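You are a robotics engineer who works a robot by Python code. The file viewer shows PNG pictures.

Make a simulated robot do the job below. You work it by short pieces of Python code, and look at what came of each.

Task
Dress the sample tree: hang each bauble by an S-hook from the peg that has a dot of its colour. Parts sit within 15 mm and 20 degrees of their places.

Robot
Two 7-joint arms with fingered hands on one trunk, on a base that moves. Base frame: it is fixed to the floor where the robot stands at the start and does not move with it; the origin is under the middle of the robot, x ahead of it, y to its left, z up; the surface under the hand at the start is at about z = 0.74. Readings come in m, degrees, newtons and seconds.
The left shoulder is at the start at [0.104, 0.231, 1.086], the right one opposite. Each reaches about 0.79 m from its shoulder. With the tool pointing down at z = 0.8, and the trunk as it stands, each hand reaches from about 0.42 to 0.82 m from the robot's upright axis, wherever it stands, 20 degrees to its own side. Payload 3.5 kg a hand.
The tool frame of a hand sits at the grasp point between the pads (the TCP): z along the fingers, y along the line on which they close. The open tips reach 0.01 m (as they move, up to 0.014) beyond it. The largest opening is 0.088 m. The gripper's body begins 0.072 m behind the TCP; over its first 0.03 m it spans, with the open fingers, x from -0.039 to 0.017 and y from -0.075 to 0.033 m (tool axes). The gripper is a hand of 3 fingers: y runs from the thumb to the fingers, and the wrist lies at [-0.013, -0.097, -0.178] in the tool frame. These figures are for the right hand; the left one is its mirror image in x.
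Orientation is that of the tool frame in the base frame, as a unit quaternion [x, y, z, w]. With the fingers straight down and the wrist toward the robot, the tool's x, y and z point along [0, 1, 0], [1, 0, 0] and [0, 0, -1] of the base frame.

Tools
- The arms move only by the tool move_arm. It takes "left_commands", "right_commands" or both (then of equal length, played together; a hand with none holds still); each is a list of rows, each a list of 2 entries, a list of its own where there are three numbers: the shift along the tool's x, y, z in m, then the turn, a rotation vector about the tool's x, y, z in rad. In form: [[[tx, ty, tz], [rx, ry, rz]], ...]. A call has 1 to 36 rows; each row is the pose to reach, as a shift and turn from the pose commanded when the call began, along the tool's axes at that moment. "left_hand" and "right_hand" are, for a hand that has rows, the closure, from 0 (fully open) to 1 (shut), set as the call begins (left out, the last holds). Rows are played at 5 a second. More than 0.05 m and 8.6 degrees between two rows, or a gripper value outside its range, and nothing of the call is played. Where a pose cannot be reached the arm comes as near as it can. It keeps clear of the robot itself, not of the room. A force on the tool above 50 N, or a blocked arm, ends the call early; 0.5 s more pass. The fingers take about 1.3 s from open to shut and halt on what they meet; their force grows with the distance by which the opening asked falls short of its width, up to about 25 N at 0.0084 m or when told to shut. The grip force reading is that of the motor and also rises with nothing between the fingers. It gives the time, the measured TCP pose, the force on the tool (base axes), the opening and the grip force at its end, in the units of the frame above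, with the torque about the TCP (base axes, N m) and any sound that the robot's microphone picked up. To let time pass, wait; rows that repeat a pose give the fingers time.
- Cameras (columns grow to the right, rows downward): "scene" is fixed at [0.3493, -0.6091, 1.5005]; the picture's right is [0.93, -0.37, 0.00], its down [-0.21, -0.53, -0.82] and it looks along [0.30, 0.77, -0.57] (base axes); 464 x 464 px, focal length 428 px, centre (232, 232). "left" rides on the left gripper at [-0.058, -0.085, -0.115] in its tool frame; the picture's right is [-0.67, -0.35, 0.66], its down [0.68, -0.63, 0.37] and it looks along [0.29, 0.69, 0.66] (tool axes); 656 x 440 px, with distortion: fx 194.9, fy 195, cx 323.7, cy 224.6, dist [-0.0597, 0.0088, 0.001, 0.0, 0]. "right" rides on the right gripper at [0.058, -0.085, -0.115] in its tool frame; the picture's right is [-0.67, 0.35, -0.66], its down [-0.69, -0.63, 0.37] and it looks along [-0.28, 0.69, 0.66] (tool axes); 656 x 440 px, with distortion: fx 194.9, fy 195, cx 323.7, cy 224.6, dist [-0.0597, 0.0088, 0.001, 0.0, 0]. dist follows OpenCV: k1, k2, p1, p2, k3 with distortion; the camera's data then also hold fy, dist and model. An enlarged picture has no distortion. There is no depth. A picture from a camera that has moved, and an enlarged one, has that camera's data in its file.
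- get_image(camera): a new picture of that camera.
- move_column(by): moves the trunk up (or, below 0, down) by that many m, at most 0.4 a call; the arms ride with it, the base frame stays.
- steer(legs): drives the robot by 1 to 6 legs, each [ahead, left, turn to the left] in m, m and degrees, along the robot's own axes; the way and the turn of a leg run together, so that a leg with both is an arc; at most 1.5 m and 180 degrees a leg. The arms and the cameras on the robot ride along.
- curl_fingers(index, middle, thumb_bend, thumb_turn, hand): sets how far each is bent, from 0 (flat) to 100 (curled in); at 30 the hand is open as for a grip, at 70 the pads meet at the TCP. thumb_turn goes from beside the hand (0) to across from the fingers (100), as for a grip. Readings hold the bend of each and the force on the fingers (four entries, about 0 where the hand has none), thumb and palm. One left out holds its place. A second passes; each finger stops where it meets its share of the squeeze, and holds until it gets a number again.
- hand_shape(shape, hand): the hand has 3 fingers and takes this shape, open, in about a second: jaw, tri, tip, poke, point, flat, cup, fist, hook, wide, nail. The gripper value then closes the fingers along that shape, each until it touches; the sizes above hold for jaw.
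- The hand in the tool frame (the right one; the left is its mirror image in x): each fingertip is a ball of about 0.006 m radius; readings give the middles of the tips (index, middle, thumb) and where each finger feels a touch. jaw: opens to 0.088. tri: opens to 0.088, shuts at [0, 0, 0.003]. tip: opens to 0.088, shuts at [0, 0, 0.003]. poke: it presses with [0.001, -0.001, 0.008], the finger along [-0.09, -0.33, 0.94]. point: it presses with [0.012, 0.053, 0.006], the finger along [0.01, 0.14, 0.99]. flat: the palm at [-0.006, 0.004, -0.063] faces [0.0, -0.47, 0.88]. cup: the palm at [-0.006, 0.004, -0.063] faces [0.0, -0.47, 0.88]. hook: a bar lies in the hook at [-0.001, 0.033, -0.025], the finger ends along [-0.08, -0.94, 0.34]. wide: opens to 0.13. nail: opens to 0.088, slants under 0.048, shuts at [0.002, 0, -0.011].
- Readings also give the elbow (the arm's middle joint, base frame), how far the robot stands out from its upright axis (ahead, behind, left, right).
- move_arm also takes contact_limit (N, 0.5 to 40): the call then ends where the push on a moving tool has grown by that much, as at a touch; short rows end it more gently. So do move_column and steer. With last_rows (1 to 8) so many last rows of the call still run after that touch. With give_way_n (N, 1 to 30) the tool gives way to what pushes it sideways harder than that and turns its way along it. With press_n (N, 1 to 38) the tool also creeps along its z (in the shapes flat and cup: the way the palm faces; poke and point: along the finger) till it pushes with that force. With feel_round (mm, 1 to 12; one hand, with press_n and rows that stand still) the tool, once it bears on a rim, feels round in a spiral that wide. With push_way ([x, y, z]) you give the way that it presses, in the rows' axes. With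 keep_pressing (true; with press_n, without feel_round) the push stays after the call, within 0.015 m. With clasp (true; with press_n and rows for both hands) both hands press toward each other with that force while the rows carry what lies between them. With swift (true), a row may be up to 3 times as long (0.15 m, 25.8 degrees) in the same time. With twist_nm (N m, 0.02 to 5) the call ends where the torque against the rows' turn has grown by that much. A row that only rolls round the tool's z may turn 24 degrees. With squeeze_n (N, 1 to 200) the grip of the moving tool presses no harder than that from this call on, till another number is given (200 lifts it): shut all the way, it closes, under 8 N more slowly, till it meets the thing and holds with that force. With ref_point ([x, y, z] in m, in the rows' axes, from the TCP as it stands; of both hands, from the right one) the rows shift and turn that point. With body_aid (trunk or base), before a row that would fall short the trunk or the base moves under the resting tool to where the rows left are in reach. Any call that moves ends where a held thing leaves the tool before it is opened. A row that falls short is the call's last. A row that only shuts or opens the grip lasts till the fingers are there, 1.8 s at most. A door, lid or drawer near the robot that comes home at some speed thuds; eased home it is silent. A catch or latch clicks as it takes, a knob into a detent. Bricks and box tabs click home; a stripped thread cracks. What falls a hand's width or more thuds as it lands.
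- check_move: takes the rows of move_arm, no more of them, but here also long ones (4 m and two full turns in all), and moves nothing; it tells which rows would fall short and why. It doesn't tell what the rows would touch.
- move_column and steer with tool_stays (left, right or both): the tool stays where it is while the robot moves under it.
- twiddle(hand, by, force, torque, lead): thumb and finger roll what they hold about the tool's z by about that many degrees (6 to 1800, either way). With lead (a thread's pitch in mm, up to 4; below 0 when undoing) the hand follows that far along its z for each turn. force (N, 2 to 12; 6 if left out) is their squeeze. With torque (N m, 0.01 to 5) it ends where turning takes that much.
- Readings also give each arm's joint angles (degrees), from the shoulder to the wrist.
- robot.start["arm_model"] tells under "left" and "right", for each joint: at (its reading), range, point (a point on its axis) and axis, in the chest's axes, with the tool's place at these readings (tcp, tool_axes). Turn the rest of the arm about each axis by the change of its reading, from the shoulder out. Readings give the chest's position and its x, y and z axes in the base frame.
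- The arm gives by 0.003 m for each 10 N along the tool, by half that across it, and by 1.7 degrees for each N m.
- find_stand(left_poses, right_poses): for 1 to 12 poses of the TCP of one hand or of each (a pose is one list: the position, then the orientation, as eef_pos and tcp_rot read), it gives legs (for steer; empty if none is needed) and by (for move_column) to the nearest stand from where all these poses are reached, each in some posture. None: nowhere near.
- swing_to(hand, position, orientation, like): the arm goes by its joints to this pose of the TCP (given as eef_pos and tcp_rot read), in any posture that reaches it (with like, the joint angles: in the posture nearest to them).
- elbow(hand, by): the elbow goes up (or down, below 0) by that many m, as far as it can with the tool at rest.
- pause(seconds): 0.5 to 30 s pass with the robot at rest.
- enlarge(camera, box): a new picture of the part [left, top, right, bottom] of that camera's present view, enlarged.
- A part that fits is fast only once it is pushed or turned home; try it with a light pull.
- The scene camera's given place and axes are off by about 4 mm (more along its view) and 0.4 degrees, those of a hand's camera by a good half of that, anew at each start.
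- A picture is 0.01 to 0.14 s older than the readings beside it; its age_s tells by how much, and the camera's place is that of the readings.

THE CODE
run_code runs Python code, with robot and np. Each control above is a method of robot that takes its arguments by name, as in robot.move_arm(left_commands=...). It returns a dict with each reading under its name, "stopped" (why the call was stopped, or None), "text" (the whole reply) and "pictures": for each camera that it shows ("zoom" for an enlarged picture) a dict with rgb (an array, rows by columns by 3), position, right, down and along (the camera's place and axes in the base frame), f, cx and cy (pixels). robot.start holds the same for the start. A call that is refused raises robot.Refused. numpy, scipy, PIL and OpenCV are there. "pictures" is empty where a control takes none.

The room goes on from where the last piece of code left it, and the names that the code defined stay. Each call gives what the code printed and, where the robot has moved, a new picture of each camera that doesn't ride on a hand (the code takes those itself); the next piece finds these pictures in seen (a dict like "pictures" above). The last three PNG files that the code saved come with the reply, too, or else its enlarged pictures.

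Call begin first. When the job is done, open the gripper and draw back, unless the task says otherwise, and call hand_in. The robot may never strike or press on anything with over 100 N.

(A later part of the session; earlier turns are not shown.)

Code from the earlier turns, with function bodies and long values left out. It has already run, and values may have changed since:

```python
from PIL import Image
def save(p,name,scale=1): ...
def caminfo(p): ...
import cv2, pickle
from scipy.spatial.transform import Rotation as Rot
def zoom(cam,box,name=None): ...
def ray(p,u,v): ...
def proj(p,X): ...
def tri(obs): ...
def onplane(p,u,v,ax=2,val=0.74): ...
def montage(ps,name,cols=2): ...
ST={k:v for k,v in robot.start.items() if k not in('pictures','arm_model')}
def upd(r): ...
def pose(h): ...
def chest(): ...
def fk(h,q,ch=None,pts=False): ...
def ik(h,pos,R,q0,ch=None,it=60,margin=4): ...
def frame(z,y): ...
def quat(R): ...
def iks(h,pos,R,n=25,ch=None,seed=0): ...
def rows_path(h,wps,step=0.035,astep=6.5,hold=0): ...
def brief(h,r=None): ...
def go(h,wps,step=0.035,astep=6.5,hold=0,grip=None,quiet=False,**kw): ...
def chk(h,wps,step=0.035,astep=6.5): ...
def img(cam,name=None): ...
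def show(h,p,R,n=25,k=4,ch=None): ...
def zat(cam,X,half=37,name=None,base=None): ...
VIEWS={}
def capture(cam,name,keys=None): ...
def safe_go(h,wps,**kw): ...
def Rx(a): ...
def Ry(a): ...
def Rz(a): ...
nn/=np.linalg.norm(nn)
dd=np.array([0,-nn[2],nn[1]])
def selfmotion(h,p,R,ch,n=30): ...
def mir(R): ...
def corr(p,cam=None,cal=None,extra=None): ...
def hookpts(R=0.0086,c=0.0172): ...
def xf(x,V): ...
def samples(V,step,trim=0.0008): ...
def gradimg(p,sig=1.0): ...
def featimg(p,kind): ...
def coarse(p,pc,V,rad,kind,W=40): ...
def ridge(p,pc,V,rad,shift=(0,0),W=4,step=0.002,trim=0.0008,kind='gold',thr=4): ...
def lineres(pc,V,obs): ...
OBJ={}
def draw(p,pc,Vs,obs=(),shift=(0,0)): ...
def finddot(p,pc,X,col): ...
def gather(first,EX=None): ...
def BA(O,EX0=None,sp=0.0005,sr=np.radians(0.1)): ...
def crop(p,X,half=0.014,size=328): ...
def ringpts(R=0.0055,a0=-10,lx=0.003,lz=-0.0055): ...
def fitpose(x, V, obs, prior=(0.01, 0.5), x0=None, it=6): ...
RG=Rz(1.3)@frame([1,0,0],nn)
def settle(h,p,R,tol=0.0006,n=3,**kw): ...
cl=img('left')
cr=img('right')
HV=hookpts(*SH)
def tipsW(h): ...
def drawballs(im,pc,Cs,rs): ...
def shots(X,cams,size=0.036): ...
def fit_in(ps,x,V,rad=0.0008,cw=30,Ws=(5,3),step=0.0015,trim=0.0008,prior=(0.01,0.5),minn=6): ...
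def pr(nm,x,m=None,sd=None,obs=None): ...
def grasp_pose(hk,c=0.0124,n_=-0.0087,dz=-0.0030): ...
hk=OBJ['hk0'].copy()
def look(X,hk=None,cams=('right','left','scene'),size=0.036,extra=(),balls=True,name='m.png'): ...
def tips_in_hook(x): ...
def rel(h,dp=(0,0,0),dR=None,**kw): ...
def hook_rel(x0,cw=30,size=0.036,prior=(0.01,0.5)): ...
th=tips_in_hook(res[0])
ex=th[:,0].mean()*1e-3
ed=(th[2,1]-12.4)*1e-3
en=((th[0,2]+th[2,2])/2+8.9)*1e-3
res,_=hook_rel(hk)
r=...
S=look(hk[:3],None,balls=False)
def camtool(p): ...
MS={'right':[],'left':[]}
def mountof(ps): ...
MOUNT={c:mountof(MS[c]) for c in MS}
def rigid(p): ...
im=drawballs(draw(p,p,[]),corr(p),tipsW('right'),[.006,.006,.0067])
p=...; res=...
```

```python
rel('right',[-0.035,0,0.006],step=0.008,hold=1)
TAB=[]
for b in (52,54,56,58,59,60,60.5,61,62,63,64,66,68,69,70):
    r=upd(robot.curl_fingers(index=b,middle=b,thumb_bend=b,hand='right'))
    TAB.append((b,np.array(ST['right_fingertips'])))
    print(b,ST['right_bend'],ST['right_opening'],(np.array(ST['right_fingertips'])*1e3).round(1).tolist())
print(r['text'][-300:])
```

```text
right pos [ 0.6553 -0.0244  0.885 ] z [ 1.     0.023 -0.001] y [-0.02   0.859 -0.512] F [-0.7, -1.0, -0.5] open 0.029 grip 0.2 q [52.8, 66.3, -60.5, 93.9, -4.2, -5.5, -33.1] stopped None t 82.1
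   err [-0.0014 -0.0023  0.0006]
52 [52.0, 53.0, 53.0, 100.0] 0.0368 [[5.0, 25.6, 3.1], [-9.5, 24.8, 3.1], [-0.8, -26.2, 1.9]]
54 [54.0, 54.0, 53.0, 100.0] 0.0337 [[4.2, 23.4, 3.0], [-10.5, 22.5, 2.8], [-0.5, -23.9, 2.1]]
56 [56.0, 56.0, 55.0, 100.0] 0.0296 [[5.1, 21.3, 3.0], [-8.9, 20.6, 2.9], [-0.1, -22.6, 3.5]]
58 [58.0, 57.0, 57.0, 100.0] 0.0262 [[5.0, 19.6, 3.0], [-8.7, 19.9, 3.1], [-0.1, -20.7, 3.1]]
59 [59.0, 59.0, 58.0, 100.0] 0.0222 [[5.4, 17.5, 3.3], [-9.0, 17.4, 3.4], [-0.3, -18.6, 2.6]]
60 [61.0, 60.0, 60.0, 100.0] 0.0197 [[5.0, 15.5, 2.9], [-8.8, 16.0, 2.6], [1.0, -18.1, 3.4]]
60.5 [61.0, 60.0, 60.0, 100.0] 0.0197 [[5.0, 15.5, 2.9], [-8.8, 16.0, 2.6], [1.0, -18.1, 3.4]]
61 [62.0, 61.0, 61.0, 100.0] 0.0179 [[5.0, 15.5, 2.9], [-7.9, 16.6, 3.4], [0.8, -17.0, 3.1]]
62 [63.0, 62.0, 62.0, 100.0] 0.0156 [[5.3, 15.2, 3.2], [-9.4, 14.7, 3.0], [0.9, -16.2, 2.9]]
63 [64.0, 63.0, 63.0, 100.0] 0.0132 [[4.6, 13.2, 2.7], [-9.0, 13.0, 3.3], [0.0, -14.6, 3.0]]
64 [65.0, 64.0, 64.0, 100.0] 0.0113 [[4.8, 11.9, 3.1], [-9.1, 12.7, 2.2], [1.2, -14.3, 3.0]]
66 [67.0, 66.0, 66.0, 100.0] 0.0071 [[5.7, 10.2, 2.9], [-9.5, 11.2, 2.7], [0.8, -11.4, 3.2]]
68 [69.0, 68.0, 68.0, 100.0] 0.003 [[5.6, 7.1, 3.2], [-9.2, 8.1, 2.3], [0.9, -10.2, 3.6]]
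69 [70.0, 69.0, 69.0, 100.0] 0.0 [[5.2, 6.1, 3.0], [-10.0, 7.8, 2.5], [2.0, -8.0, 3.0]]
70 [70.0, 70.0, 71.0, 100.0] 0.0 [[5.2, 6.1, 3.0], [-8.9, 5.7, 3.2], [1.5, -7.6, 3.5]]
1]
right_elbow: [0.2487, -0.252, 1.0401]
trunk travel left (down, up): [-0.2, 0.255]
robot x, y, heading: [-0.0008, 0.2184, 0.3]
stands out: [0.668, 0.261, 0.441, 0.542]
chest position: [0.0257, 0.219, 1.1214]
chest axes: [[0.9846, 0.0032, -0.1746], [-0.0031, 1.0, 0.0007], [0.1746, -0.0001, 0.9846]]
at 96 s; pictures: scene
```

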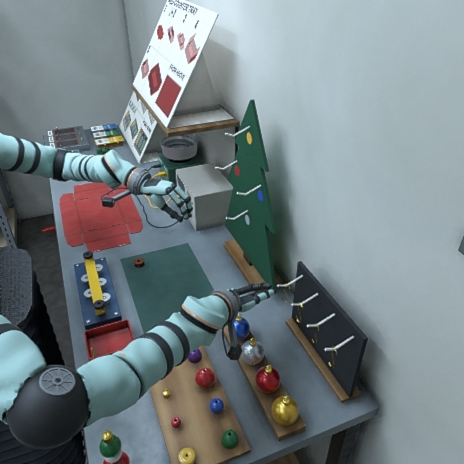

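```python
def curl(i,m,t): 
    r=upd(robot.curl_fingers(index=i,middle=m,thumb_bend=t,hand='right')); return r
def hook_rel(x0,cw=30,size=0.036,prior=(0.01,0.5),Ws=(5,3)):
    p=rigid(shots(x0[:3],['right'],size)['right']); res=fit_in([p],x0,HV,cw=cw,prior=prior,Ws=Ws); return res,p
def in_tool(x):
    p,R=pose('right'); return np.r_[R.T@(x[:3]-p),Rot.from_matrix(R.T@Rot.from_rotvec(x[3:6]).as_matrix()).as_rotvec()]
def from_tool(xt,pR=None):
    p,R=pR or pose('right'); return np.r_[p+R@xt[:3],Rot.from_matrix(R@Rot.from_rotvec(xt[3:6]).as_matrix()).as_rotvec()]
def align(hk,gp,n=4,tol=0.0004,back=0.0,gain=0.85,usetilt=False):
    for k in range(n):
        res,p=hook_rel(hk); x=res[0].copy(); hk=x.copy()
        if not usetilt: x[3:5]=0
        pg,Rg=gp(x); pg=pg-back*Rg[:,2]; e=pg-pose('right')[0]
        ea=Rot.from_matrix(Rg@pose('right')[1].T).as_rotvec()
        print('align err mm',(e*1e3).round(2),np.degrees(ea).round(1),'res',round(res[1],2),'n',len(res[3][0][1]))
        if np.abs(e).max()<tol or k==n-1: break
        rel('right',e*gain,Rot.from_rotvec(ea).as_matrix() if np.linalg.norm(ea)>0.03 else None,hold=2,step=0.005,quiet=True)
    return hk
curl(56,57,56)
hk=OBJ['hk1'].copy(); pg,Rg=grasp_pose(hk)
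safe_go('right',[(pg-[0.04,0,-0.006],Rg),(pg-[0.025,0,0],Rg)],step=0.015,hold=2)
hk=align(hk,grasp_pose,n=2,back=0.025)
rel('right',0.025*Rg[:,2],step=0.004,hold=2)
hk=align(hk,grasp_pose,n=5)
print(tips_in_hook(hk))
S=look(hk[:3],None,balls=False)
```

```text
right pos [ 0.6702 -0.0865  0.8774] z [ 1.     0.023 -0.001] y [-0.02   0.859 -0.512] F [-0.2, -0.5, -1.0] open 0.0288 grip 0.0 q [50.1, 67.9, -57.1, 84.5, -8.4, 8.3, -36.5] stopped None t 98.8
   err [ 0.0021 -0.0024 -0.0005]
align err mm [-1.4  -0.37  0.23] [ 0.2 -0.  -0.4] res 0.05 n 42
align err mm [-0.72 -0.26  0.1 ] [ 0.2 -0.  -0.5] res 0.01 n 41
right pos [ 0.6926 -0.0843  0.876 ] z [ 1.     0.023 -0.001] y [-0.02   0.859 -0.512] F [-0.5, -0.4, -0.1] open 0.0288 grip 0.0 q [54.3, 64.8, -60.0, 77.8, -9.5, 11.3, -36.2] stopped None t 101.6
   err [-0.0003 -0.001  -0.0011]
align err mm [ 0.47 -0.72  0.97] [ 0.2 -0.  -0.6] res 0.08 n 42
align err mm [ 0.24 -0.01 -0.04] [ 0.2 -0.  -0.2] res 0.08 n 43
[[ -1.5   6.7  12.8]
 [ -0.1  21.8  12.2]
 [  0.1  12.4 -30.9]]
at 102 s; pictures: scene, m.png
```

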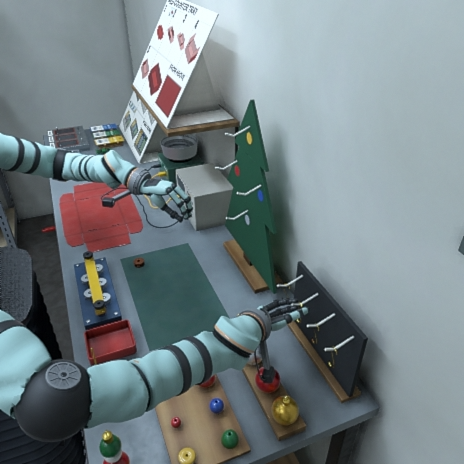

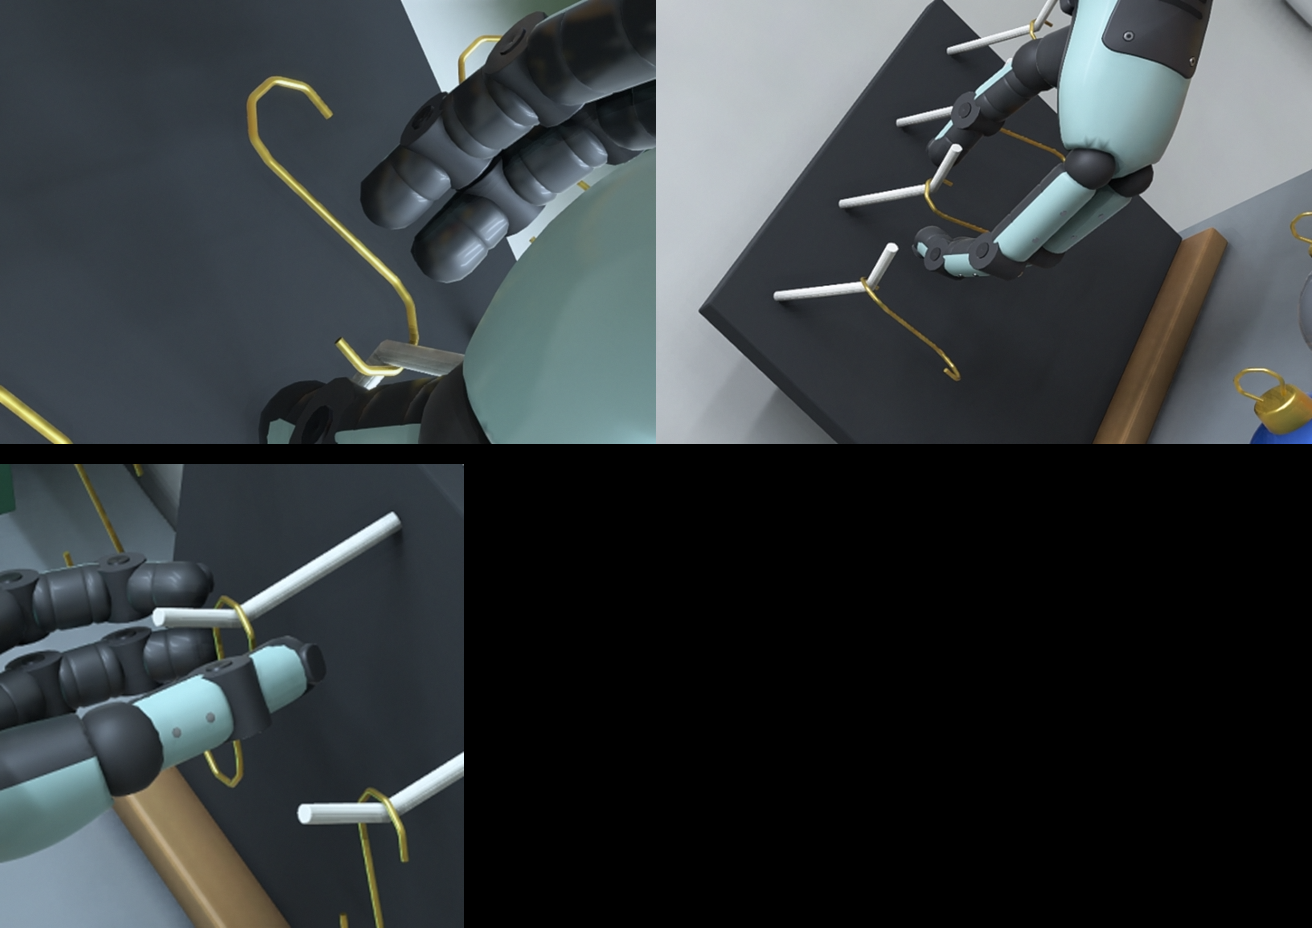

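```python
R_TH=frame([1,0,0],nn)   # tool axes in the hook frame at nominal grasp
def report(xt,tag=''):
    Rth=Rot.from_rotvec(xt[3:6]).as_matrix()      # hook axes in tool
    dev=np.degrees(Rot.from_matrix(Rth@R_TH).as_rotvec())  # about tool x,y,z
    c=xt[:3]+Rth@(0.0124*dd-0.0087*nn)
    print(tag,'grip pt in tool',(c*1e3).round(1),'rot about tool xyz',dev.round(1),'ff',ST['right_finger forces'],'bend',ST['right_bend'][:3],'op',ST['right_opening'])
    return dev
def track(xt,tag='',cw=25):
    res,p=hook_rel(from_tool(xt),cw=cw,Ws=(7,4,3))
    if res[1] is None: print('lost'); return xt,np.array([99,99,99]),p
    xt=in_tool(res[0]); dev=report(xt,tag+f' res {res[1]:.2f} n {len(res[3][0][1])}'); return xt,dev,p
xt=in_tool(hk); report(xt); ims=[]
for b in ((59,60,59),(60,61,61),(61,62,62),(61,63,63),(62,64,64)):
    curl(*b); xt,dev,p=track(xt,str(b)); ims.append(draw(p,corr(p),[xf(from_tool(xt),HV)]))
    if np.abs(dev).max()>12: break
montage(ims[-4:],'m.png')
```

```text
grip pt in tool [-0.   0.1  3.3] rot about tool xyz [ 0.1  0.2 -0.2] ff [0.0, 0.0, 0.0, 0.1, 0.0, 0.1] bend [56.0, 56.0, 57.0] op 0.0288
(59, 60, 59) res 0.21 n 43 grip pt in tool [-0.1  0.2  3.3] rot about tool xyz [ 0.1  0.6 -0.5] ff [0.1, 0.1, 0.0, 0.1, 0.0, 0.1] bend [59.0, 60.0, 59.0] op 0.0228
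(60, 61, 61) res 0.20 n 39 grip pt in tool [-0.  -0.2  2.7] rot about tool xyz [ 0.6  1.2 -0.9] ff [0.0, 0.1, 0.0, 0.1, 0.0, 0.0] bend [61.0, 61.0, 61.0] op 0.0186
(61, 62, 62) res 0.17 n 39 grip pt in tool [ 0.2 -0.7  2.2] rot about tool xyz [ 0.7  1.  -0.6] ff [0.1, 0.0, 0.0, 0.0, 0.0, 0.1] bend [62.0, 62.0, 62.0] op 0.0166
(61, 63, 63) res 0.08 n 39 grip pt in tool [-0.2  0.3  2.9] rot about tool xyz [0.4 1.  2.4] ff [0.0, 0.0, 0.0, 0.1, 0.1, 0.0] bend [62.0, 63.0, 63.0] op 0.0159
(62, 64, 64) res 0.11 n 39 grip pt in tool [-0.6  0.1  3.1] rot about tool xyz [ 4.1  1.6 -3.2] ff [0.4, 0.4, 0.1, 0.0, 1.0, 0.1] bend [62.0, 63.0, 63.0] op 0.014
at 107 s; pictures: scene, m.png
```

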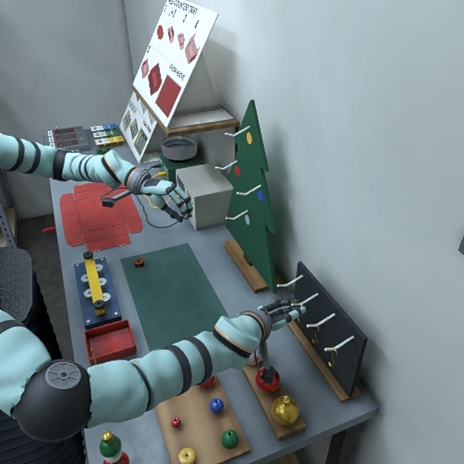

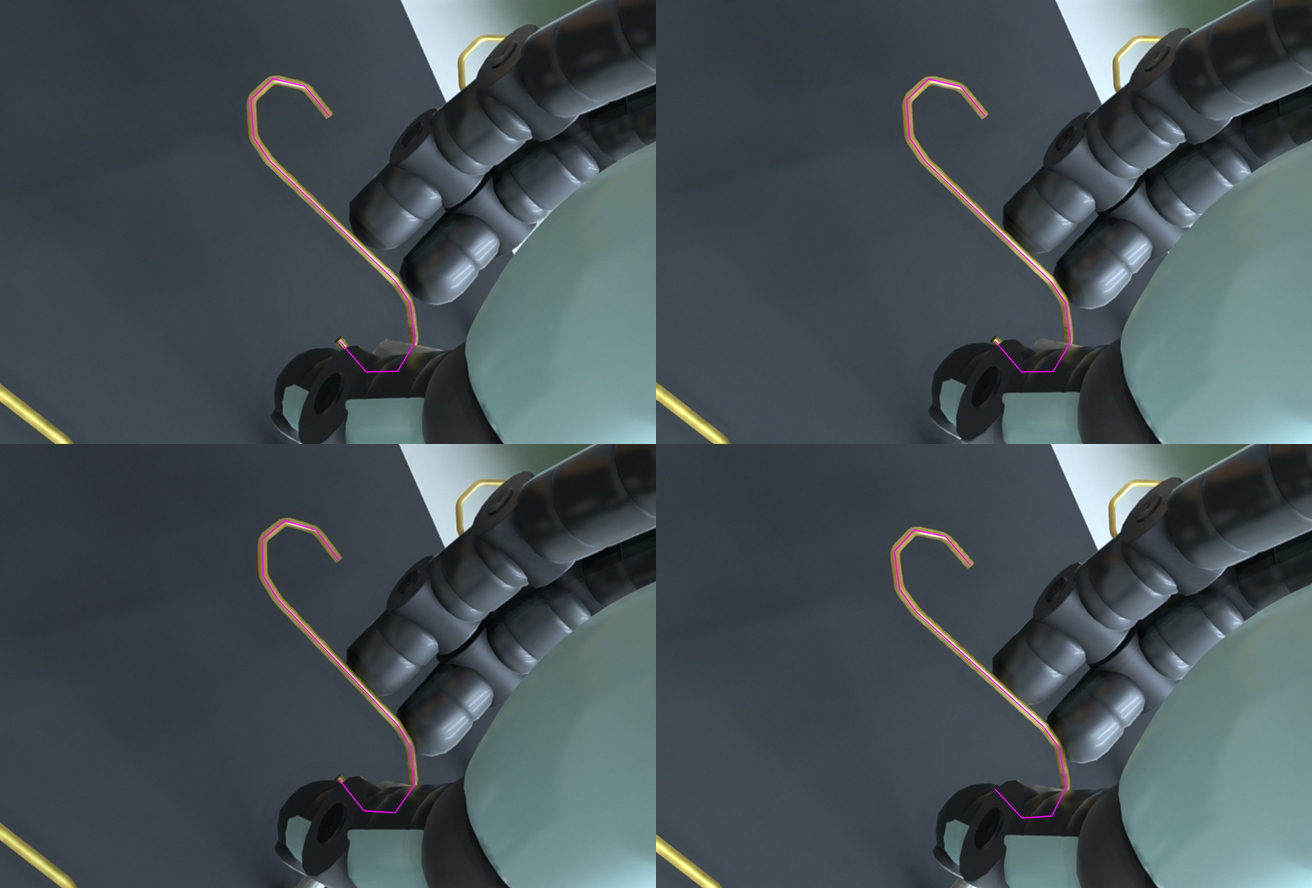

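```python
for k in range(5):
    upd(robot.pause(seconds=3)); xt,dev,p=track(xt,f't{k}'); print('   touch',ST.get('right_touch'))
    if np.abs(dev).max()>20: break
S=look(hk[:3],None,balls=False)
```

```text
t0 res 0.09 n 34 grip pt in tool [-0.8 -0.2  3.2] rot about tool xyz [33.  20.3 -4.2] ff [0.0, 0.0, 0.1, 0.1, 0.0, 0.0] bend [62.0, 64.0, 64.0] op 0.0141
   touch [[0.0051, 0.009, 0.0045], [-0.0066, 0.0081, 0.0035], [-0.0012, -0.0087, 0.0036]]
at 110 s; pictures: scene, m.png
```

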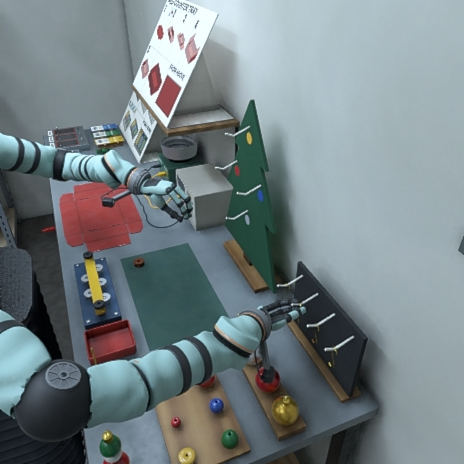

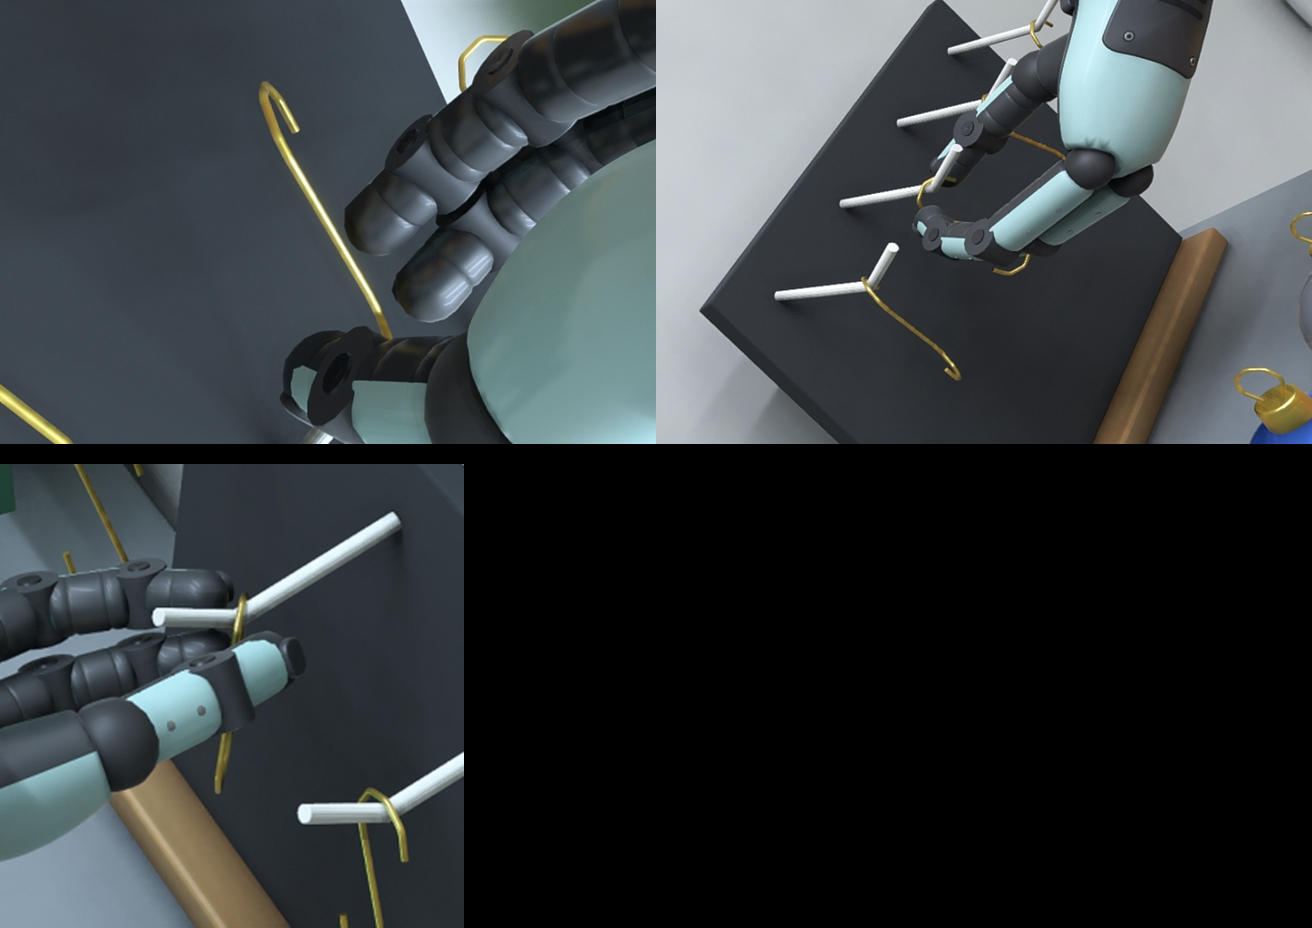

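```python
curl(56,57,56)
rel('right',[-0.04,0,0.008],step=0.008,hold=1)
safe_go('right',[([0.60,-0.05,0.95],RG)],hold=1)
ims=[]
for shp in ('tri','tip','nail'):
    upd(robot.hand_shape(shape=shp,hand='right'))
    for g_ in (0.8,1.0):
        rel('right',hold=7,grip=g_,quiet=True)
        print(shp,g_,ST['right_opening'],ST['right_bend'],(np.array(ST['right_fingertips'])*1e3).round(1).tolist())
        if g_==0.8 or shp=='nail':
            S=shots(pose('right')[0],['right','scene'],0.03); ims+=[S['right'],S['scene']]
montage(ims[:4],'m.png');montage(ims[4:],'m2.png')
```

```text
right pos [ 0.6525 -0.0867  0.8845] z [ 1.     0.023 -0.002] y [-0.021  0.858 -0.513] F [0.2, 0.4, 0.7] open 0.0286 grip 0.1 q [47.6, 71.0, -55.4, 90.0, -7.9, 5.8, -35.3] stopped None t 113.0
   err [-0.0011 -0.0016 -0.001 ]
right pos [ 0.6    -0.0479  0.9515] z [1.    0.03  0.002] y [-0.025  0.863 -0.505] F [-0.3, -0.1, 0.0] open 0.0286 grip 0.1 q [50.8, 82.8, -57.5, 111.9, -0.4, -8.7, -27.5] stopped None t 114.0
   err [0.     0.0021 0.0015]
tri 0.8 0.0178 [62.0, 62.0, 62.0, 100.0] [[7.1, 15.3, 4.2], [-6.7, 14.4, 2.5], [-0.5, -16.2, 1.9]]
tri 1.0 0.0 [70.0, 71.0, 70.0, 100.0] [[7.5, 2.1, 3.3], [-7.3, 2.6, 2.3], [-0.4, -5.1, 1.6]]
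tip 0.8 0.0195 [62.0, 93.0, 61.0, 100.0] [[1.4, 14.0, 3.7], [-7.4, -3.4, -38.6], [-0.4, -16.4, 1.5]]
tip 1.0 0.0 [70.0, 98.0, 70.0, 100.0] [[2.1, 1.6, 3.1], [-6.6, -3.1, -45.9], [0.0, -7.8, 3.0]]
nail 0.8 0.0176 [72.0, 93.0, 50.0, 100.0] [[2.4, 15.0, -10.9], [-7.1, -3.3, -40.6], [2.1, -16.3, -10.5]]
nail 1.0 0.0 [76.0, 98.0, 53.0, 100.0] [[4.2, 1.6, -9.5], [-7.7, -3.1, -45.7], [2.4, -6.4, -12.1]]
at 133 s; pictures: scene, m.png, m2.png
```

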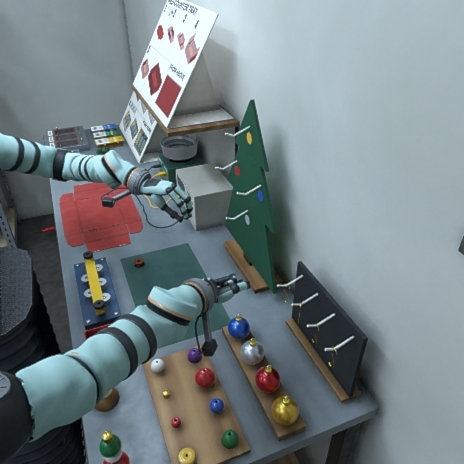

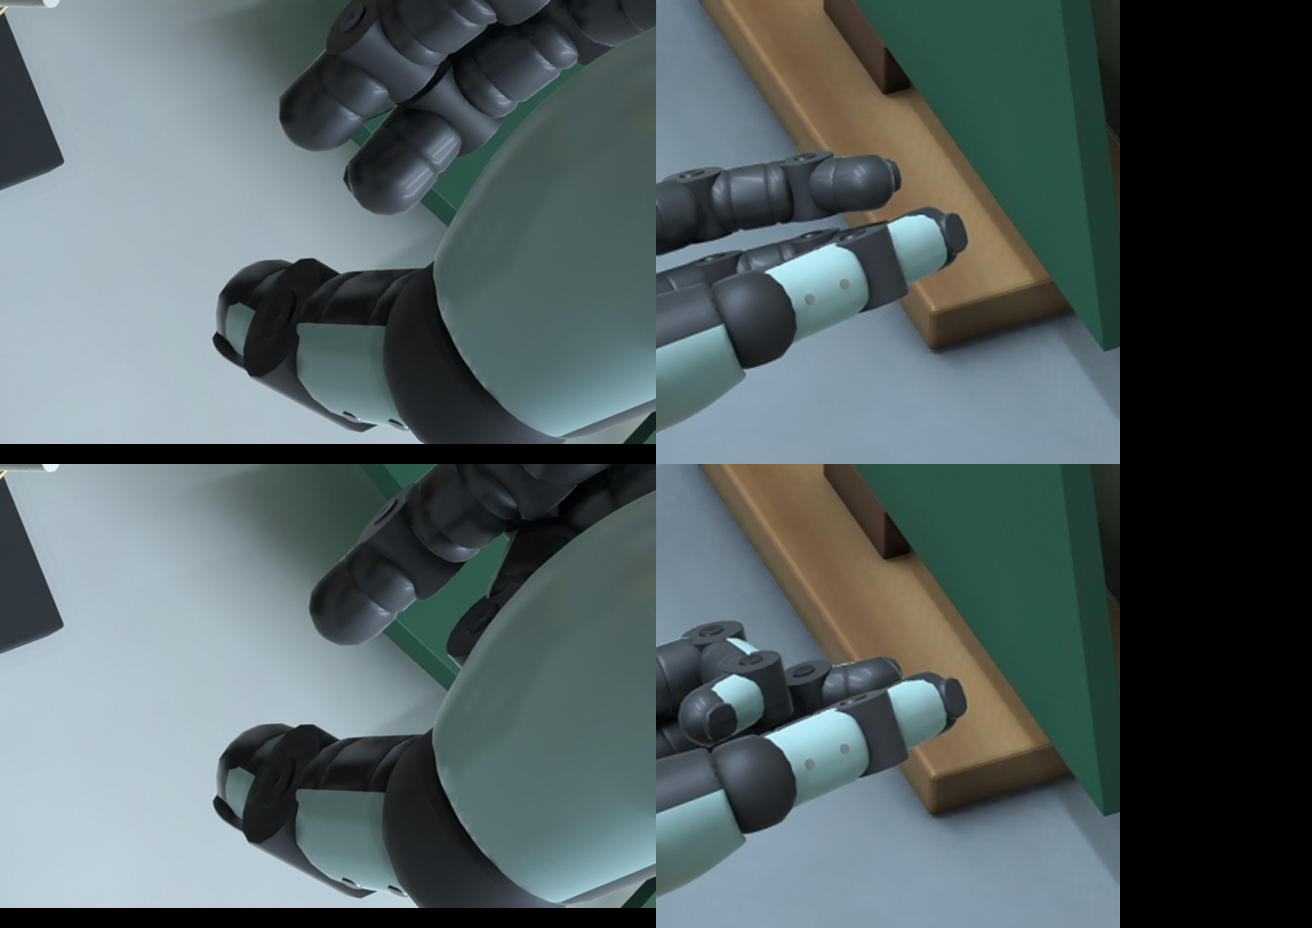

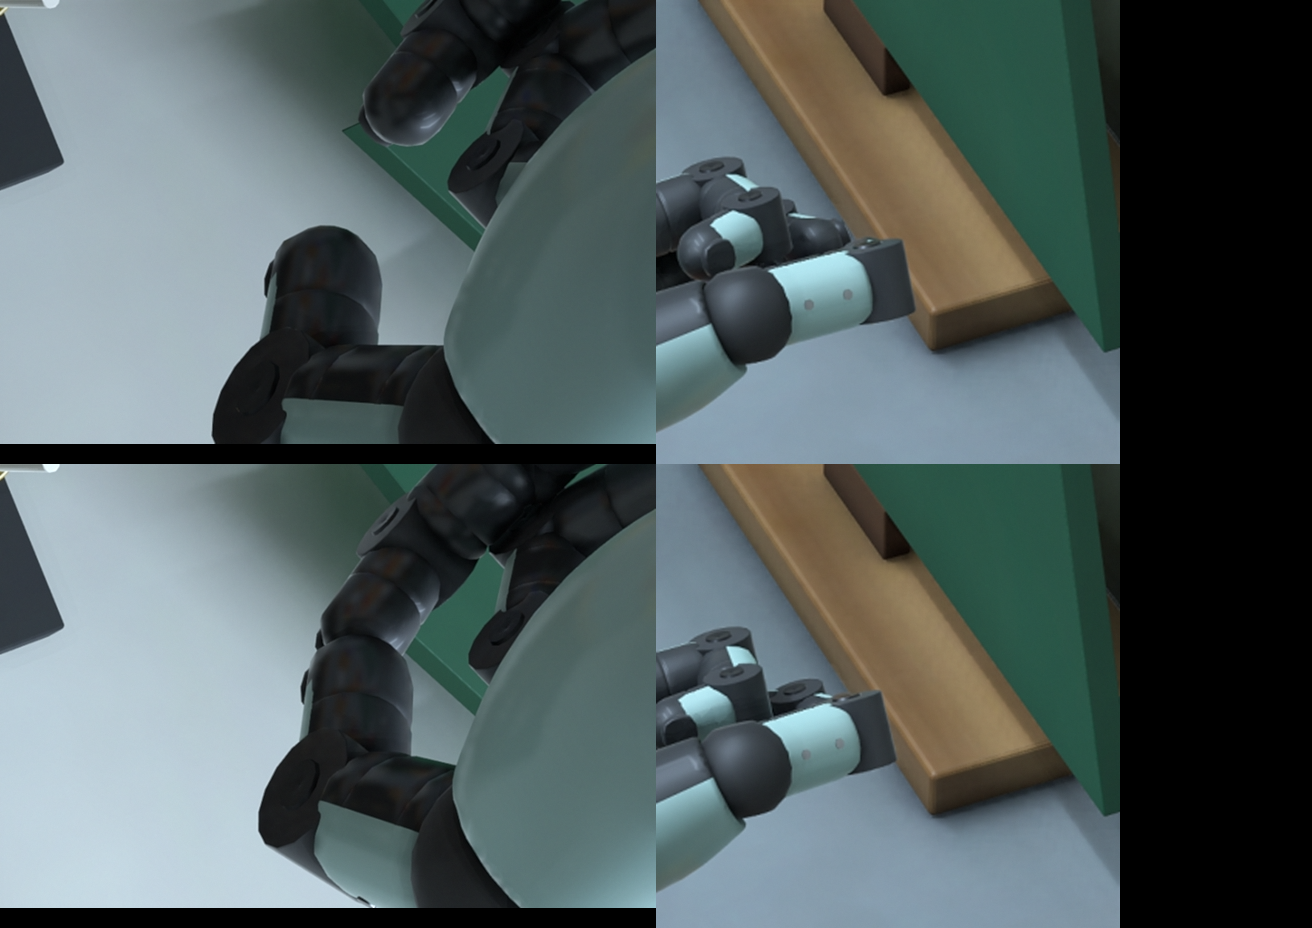

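```python
cl=img('left'); P0=np.array([0.56,0.03,0.99]); ax=np.array(cl['position'])-P0; print(np.linalg.norm(ax)); ax/=np.linalg.norm(ax)
z=np.array([0.75,0.45,-0.45]); z-=ax*(z@ax); z/=np.linalg.norm(z); RSV=np.c_[ax,np.cross(z,ax),z]; print(RSV.T)
print(cl['position'],pose('left')[0], 'right cam would be at',P0+RSV@MOUNT['right'][0])
safe_go('right',[(P0,RSV)],hold=2)
def side(size=0.04,c=(0,0,-0.018),px=440):
    p,R=pose('right'); X=p+R@np.array(c); s=shots(X,['left'],size*1.25)['left']; pc=corr(s)
    # resample on the tool's y-z plane: z to the right, y up
    g=np.linspace(-size,size,px); Zg,Yg=np.meshgrid(g,-g)
    Pw=X+Zg[...,None]*R[:,2]+Yg[...,None]*R[:,1]+0.002*R[:,0]
    uv=proj(pc,Pw.reshape(-1,3)).reshape(px,px,2).astype(np.float32)
    im=cv2.remap(s['rgb'].astype(np.uint8),uv[...,0],uv[...,1],cv2.INTER_CUBIC)
    im=np.clip(255*(im/255.)**0.6,0,255).astype(np.uint8)
    k=px/2/size
    for t in np.arange(-0.08,0.081,0.01):
        u=int(px/2+(t-c[2])*k);v=int(px/2-(t-c[1])*k)
        cv2.line(im,(u,0),(u,12 if abs(t)>1e-6 else 30),(255,0,0),1);cv2.line(im,(0,v),(12 if abs(t)>1e-6 else 30,v),(255,0,0),1)
    for t in ST['right_fingertips']: cv2.circle(im,(int(px/2+(t[2]-c[2])*k),int(px/2-(t[1]-c[1])*k)),2,(0,255,0),-1)
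    return im
ims=[]
for g_ in (1.0,0.8,0.6):
    rel('right',hold=6,grip=g_,quiet=True); ims.append(side()); print(g_,ST['right_opening'],(np.array(ST['right_fingertips'])*1e3).round(1).tolist())
upd(robot.hand_shape(shape='jaw',hand='right'))
for g_ in (0.5,0.8,1.0):
    rel('right',hold=6,grip=g_,quiet=True); ims.append(side()); print(g_,ST['right_opening'],(np.array(ST['right_fingertips'])*1e3).round(1).tolist())
montage(ims,'m.png',3)
```

```text
0.27893259042284757
[[-0.5776  0.8163  0.0061]
 [ 0.3772  0.2602  0.8888]
 [ 0.724   0.5157 -0.4582]]
[0.3989 0.2577 0.9917] [0.539  0.2018 0.9604] right cam would be at [ 0.4103 -0.0042  0.9675]
right pos [0.561  0.0301 0.9912] z [ 0.722  0.514 -0.463] y [0.381 0.264 0.886] F [0.0, -0.1, 0.1] open 0.0 grip 3.9 q [21.7, 52.4, -14.8, 115.5, 41.3, -5.3, 16.9] stopped None t 137.6
   err [0.001  0.0001 0.0012]
1.0 0.0 [[4.2, 1.6, -9.5], [-7.7, -3.1, -45.7], [2.4, -6.4, -12.1]]
0.8 0.0181 [[2.4, 14.4, -10.5], [-7.3, -3.0, -38.8], [1.4, -16.4, -12.0]]
0.6 0.0344 [[0.4, 23.0, -9.9], [-7.3, -3.0, -38.8], [0.9, -24.4, -11.6]]
0.5 0.0442 [[5.1, 28.4, 3.5], [-9.2, 28.0, 3.4], [0.2, -29.2, 2.7]]
0.8 0.0184 [[4.9, 14.2, 3.2], [-9.2, 15.2, 2.2], [0.3, -14.9, 1.9]]
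1.0 0.0 [[4.3, 1.7, 2.8], [-9.1, 0.6, 3.5], [0.3, -5.0, 1.8]]
at 151 s; pictures: scene, m.png
```

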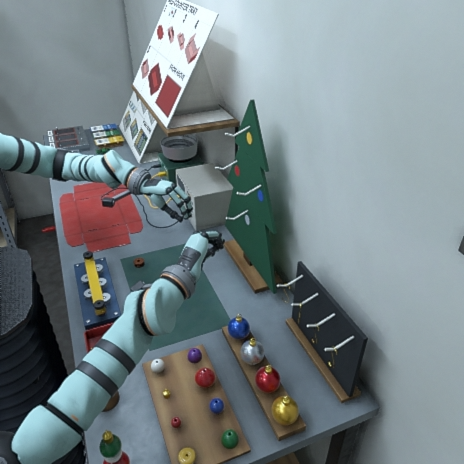

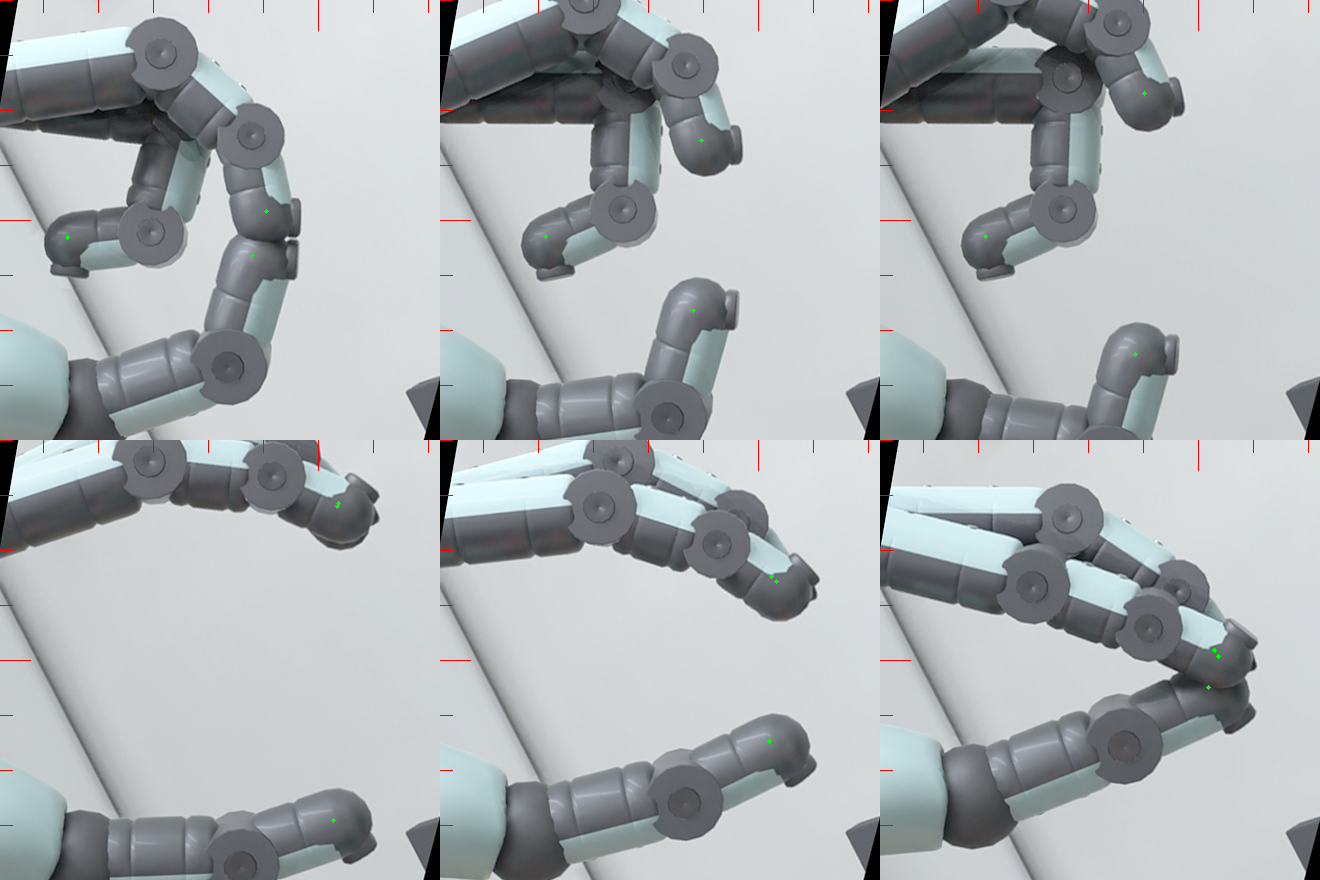

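```python
def curl4(i=None,m=None,t=None,tt=None,h='right'):
    kw={k:v for k,v in dict(index=i,middle=m,thumb_bend=t,thumb_turn=tt).items() if v is not None}
    return upd(robot.curl_fingers(hand=h,**kw))
def tp(): return (np.array(ST['right_fingertips'])*1e3).round(1).tolist()
curl4(40,40,40)
ims=[]
for t in (70,76,82,88,94,100):
    curl4(t=t); print('thumb',t,ST['right_bend'],tp()[2]); ims.append(side(c=(0,-0.005,-0.028)))
montage(ims,'m.png',3)
curl4(t=35); ims=[]
for b in (70,76,82,88,94,100):
    curl4(b,b); print('fing',b,ST['right_bend'],tp()[:2]); ims.append(side(c=(0,0.005,-0.028)))
montage(ims,'m2.png',3)
```

```text
thumb 70 [59.0, 62.0, 69.0, 100.0] [-0.2, -7.2, 2.1]
thumb 76 [52.0, 54.0, 76.0, 100.0] [1.6, 3.1, -0.8]
thumb 82 [46.0, 45.0, 82.0, 100.0] [4.0, 12.7, -6.6]
thumb 88 [40.0, 40.0, 99.0, 94.0] [-2.1, 20.6, -12.7]
thumb 94 [36.0, 40.0, 95.0, 92.0] [0.1, 23.1, -14.6]
thumb 100 [36.0, 40.0, 100.0, 98.0] [-4.5, 23.9, -16.6]
fing 70 [46.0, 46.0, 34.0, 100.0] [[7.0, 26.6, 7.1], [-10.7, 30.8, 5.7]]
fing 76 [57.0, 57.0, 33.0, 100.0] [[5.7, 15.6, 6.3], [-9.5, 19.1, 4.2]]
fing 82 [70.0, 71.0, 32.0, 100.0] [[4.9, 5.6, 4.0], [-9.2, 7.5, -0.4]]
fing 88 [72.0, 77.0, 32.0, 100.0] [[4.7, -0.6, 1.2], [-9.3, -3.7, -8.2]]
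fing 94 [74.0, 82.0, 32.0, 100.0] [[5.0, -2.5, -0.5], [-9.0, -13.3, -14.7]]
fing 100 [76.0, 86.0, 32.0, 100.0] [[3.8, -6.3, -3.5], [-7.3, -18.0, -22.9]]
at 169 s; pictures: scene, m.png, m2.png
```

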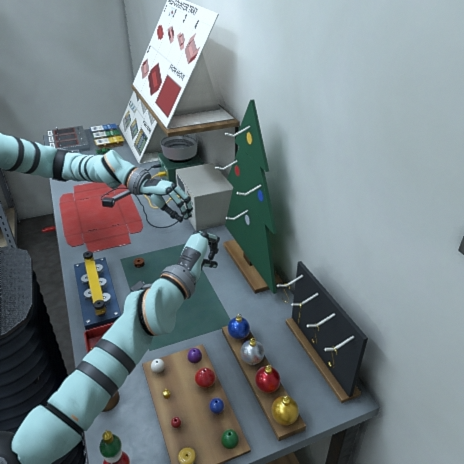

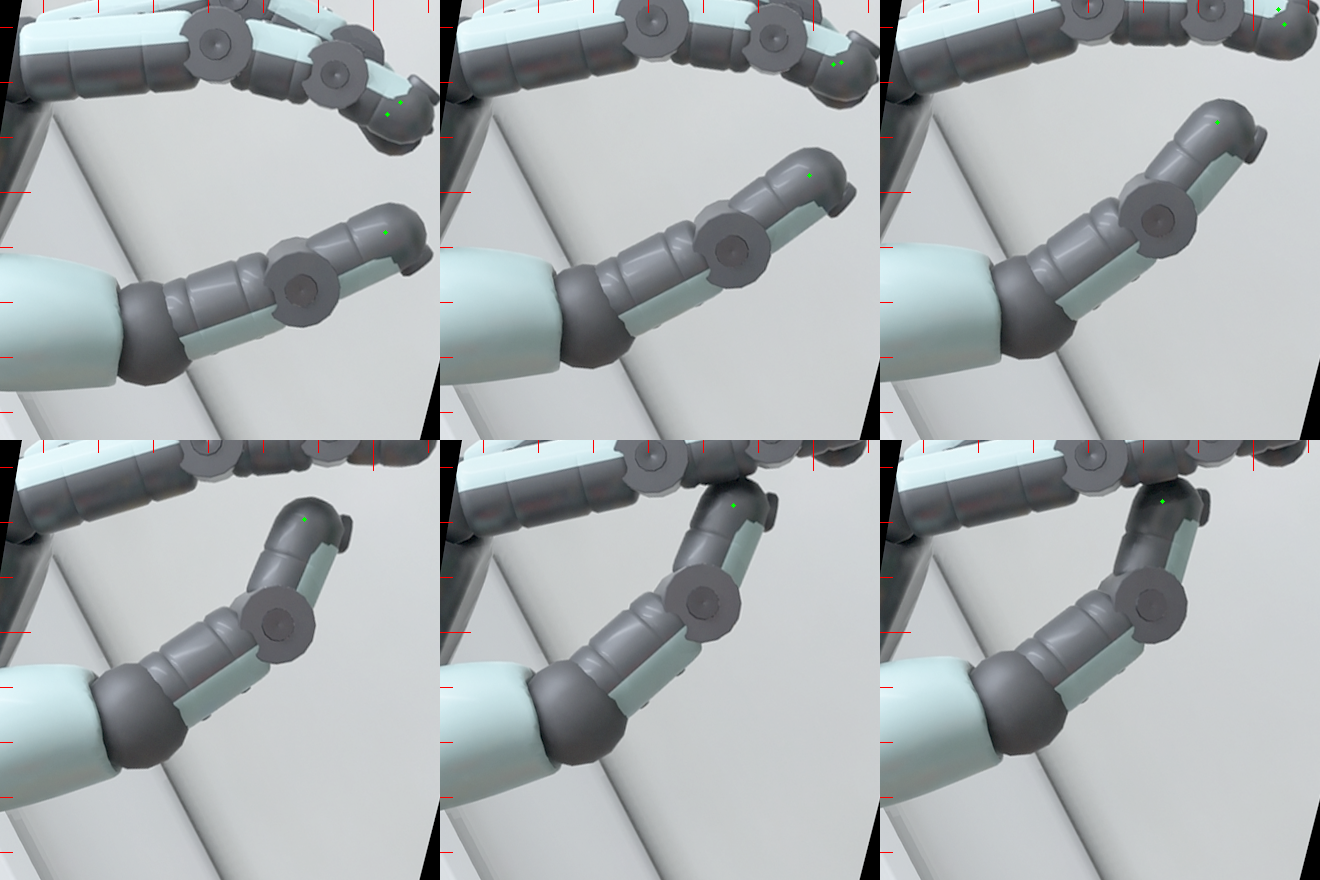

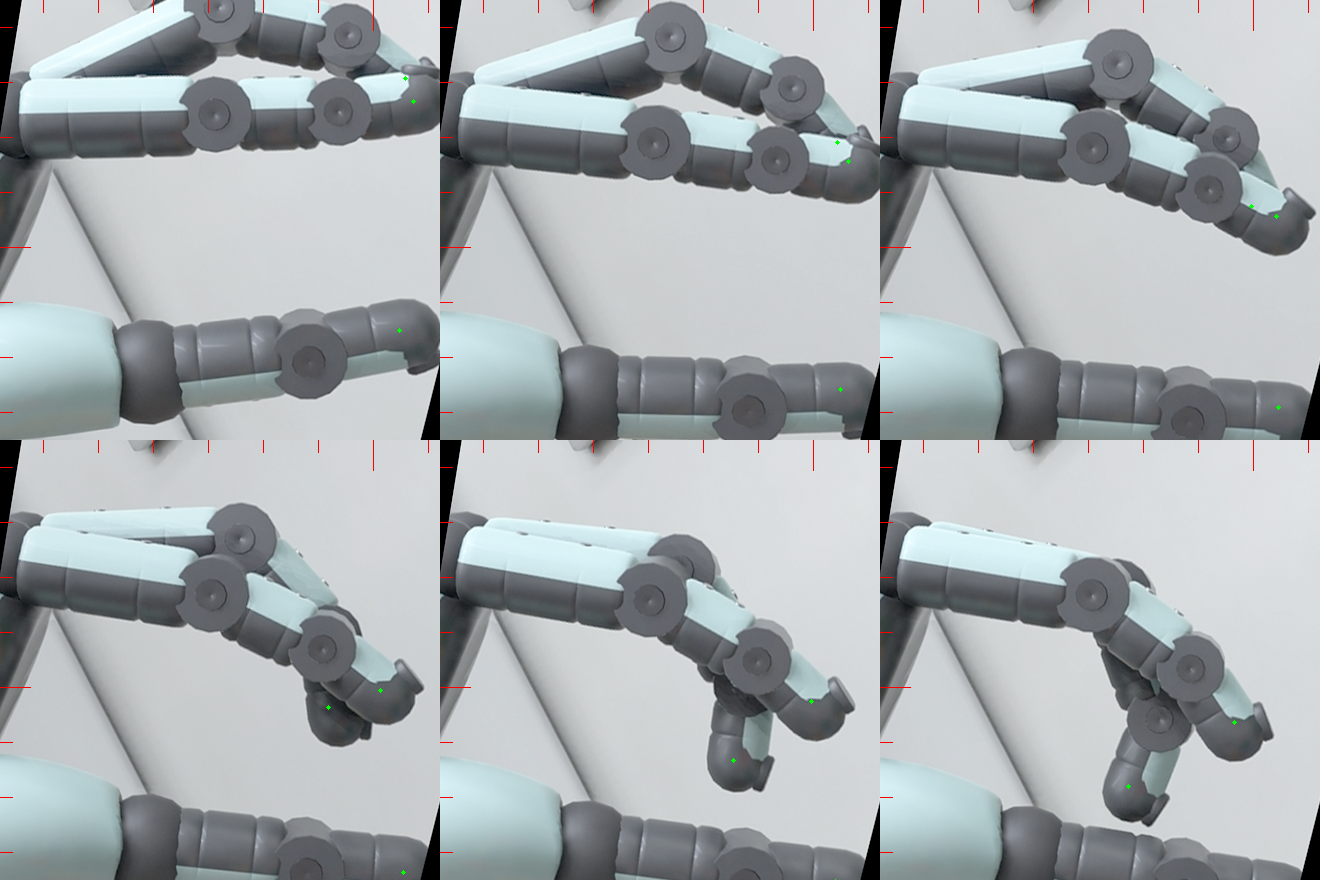

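```python
rel('right',hold=7,grip=0.0,squeeze_n=200,quiet=True)
def curlw(i=None,m=None,t=None,tt=None):
    curl4(i,m,t,tt); upd(robot.pause(seconds=0.7))
curlw(25,25,60)
ims=[]
for t in (70,76,82,88,94,100):
    curlw(t=t); print('thumb',t,ST['right_bend'],tp()[2]); ims.append(side(c=(0,-0.005,-0.028)))
montage(ims,'m.png',3)
curlw(t=20); ims=[]
for b in (70,76,82,88,94,100):
    curlw(b,b); print('fing',b,ST['right_bend'],tp()[:2]); ims.append(side(c=(0,0.005,-0.028)))
montage(ims,'m2.png',3)
```

```text
thumb 70 [26.0, 25.0, 73.0, 98.0] [4.9, -8.1, 2.7]
thumb 76 [26.0, 25.0, 78.0, 98.0] [7.3, 2.7, -0.4]
thumb 82 [26.0, 25.0, 84.0, 99.0] [3.1, 8.1, -4.4]
thumb 88 [26.0, 25.0, 100.0, 84.0] [3.8, 12.6, -6.0]
thumb 94 [26.0, 25.0, 100.0, 80.0] [5.2, 16.8, -9.0]
thumb 100 [26.0, 25.0, 100.0, 79.0] [6.6, 22.2, -12.8]
fing 70 [70.0, 70.0, 18.0, 98.0] [[4.5, 6.1, 3.7], [-9.3, 5.9, 3.1]]
fing 76 [76.0, 76.0, 18.0, 98.0] [[3.8, -4.7, -5.5], [-8.7, -4.5, -5.6]]
fing 82 [82.0, 82.0, 24.0, 100.0] [[3.7, -11.8, -15.9], [-7.4, -10.5, -16.6]]
fing 88 [88.0, 88.0, 24.0, 100.0] [[2.7, -14.4, -28.4], [-7.6, -12.4, -28.7]]
fing 94 [94.0, 94.0, 24.0, 100.0] [[4.9, -11.4, -40.6], [-8.5, -10.4, -40.0]]
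fing 100 [100.0, 100.0, 25.0, 100.0] [[4.2, -4.9, -48.0], [-7.7, -6.1, -48.0]]
at 197 s; pictures: scene, m.png, m2.png
```

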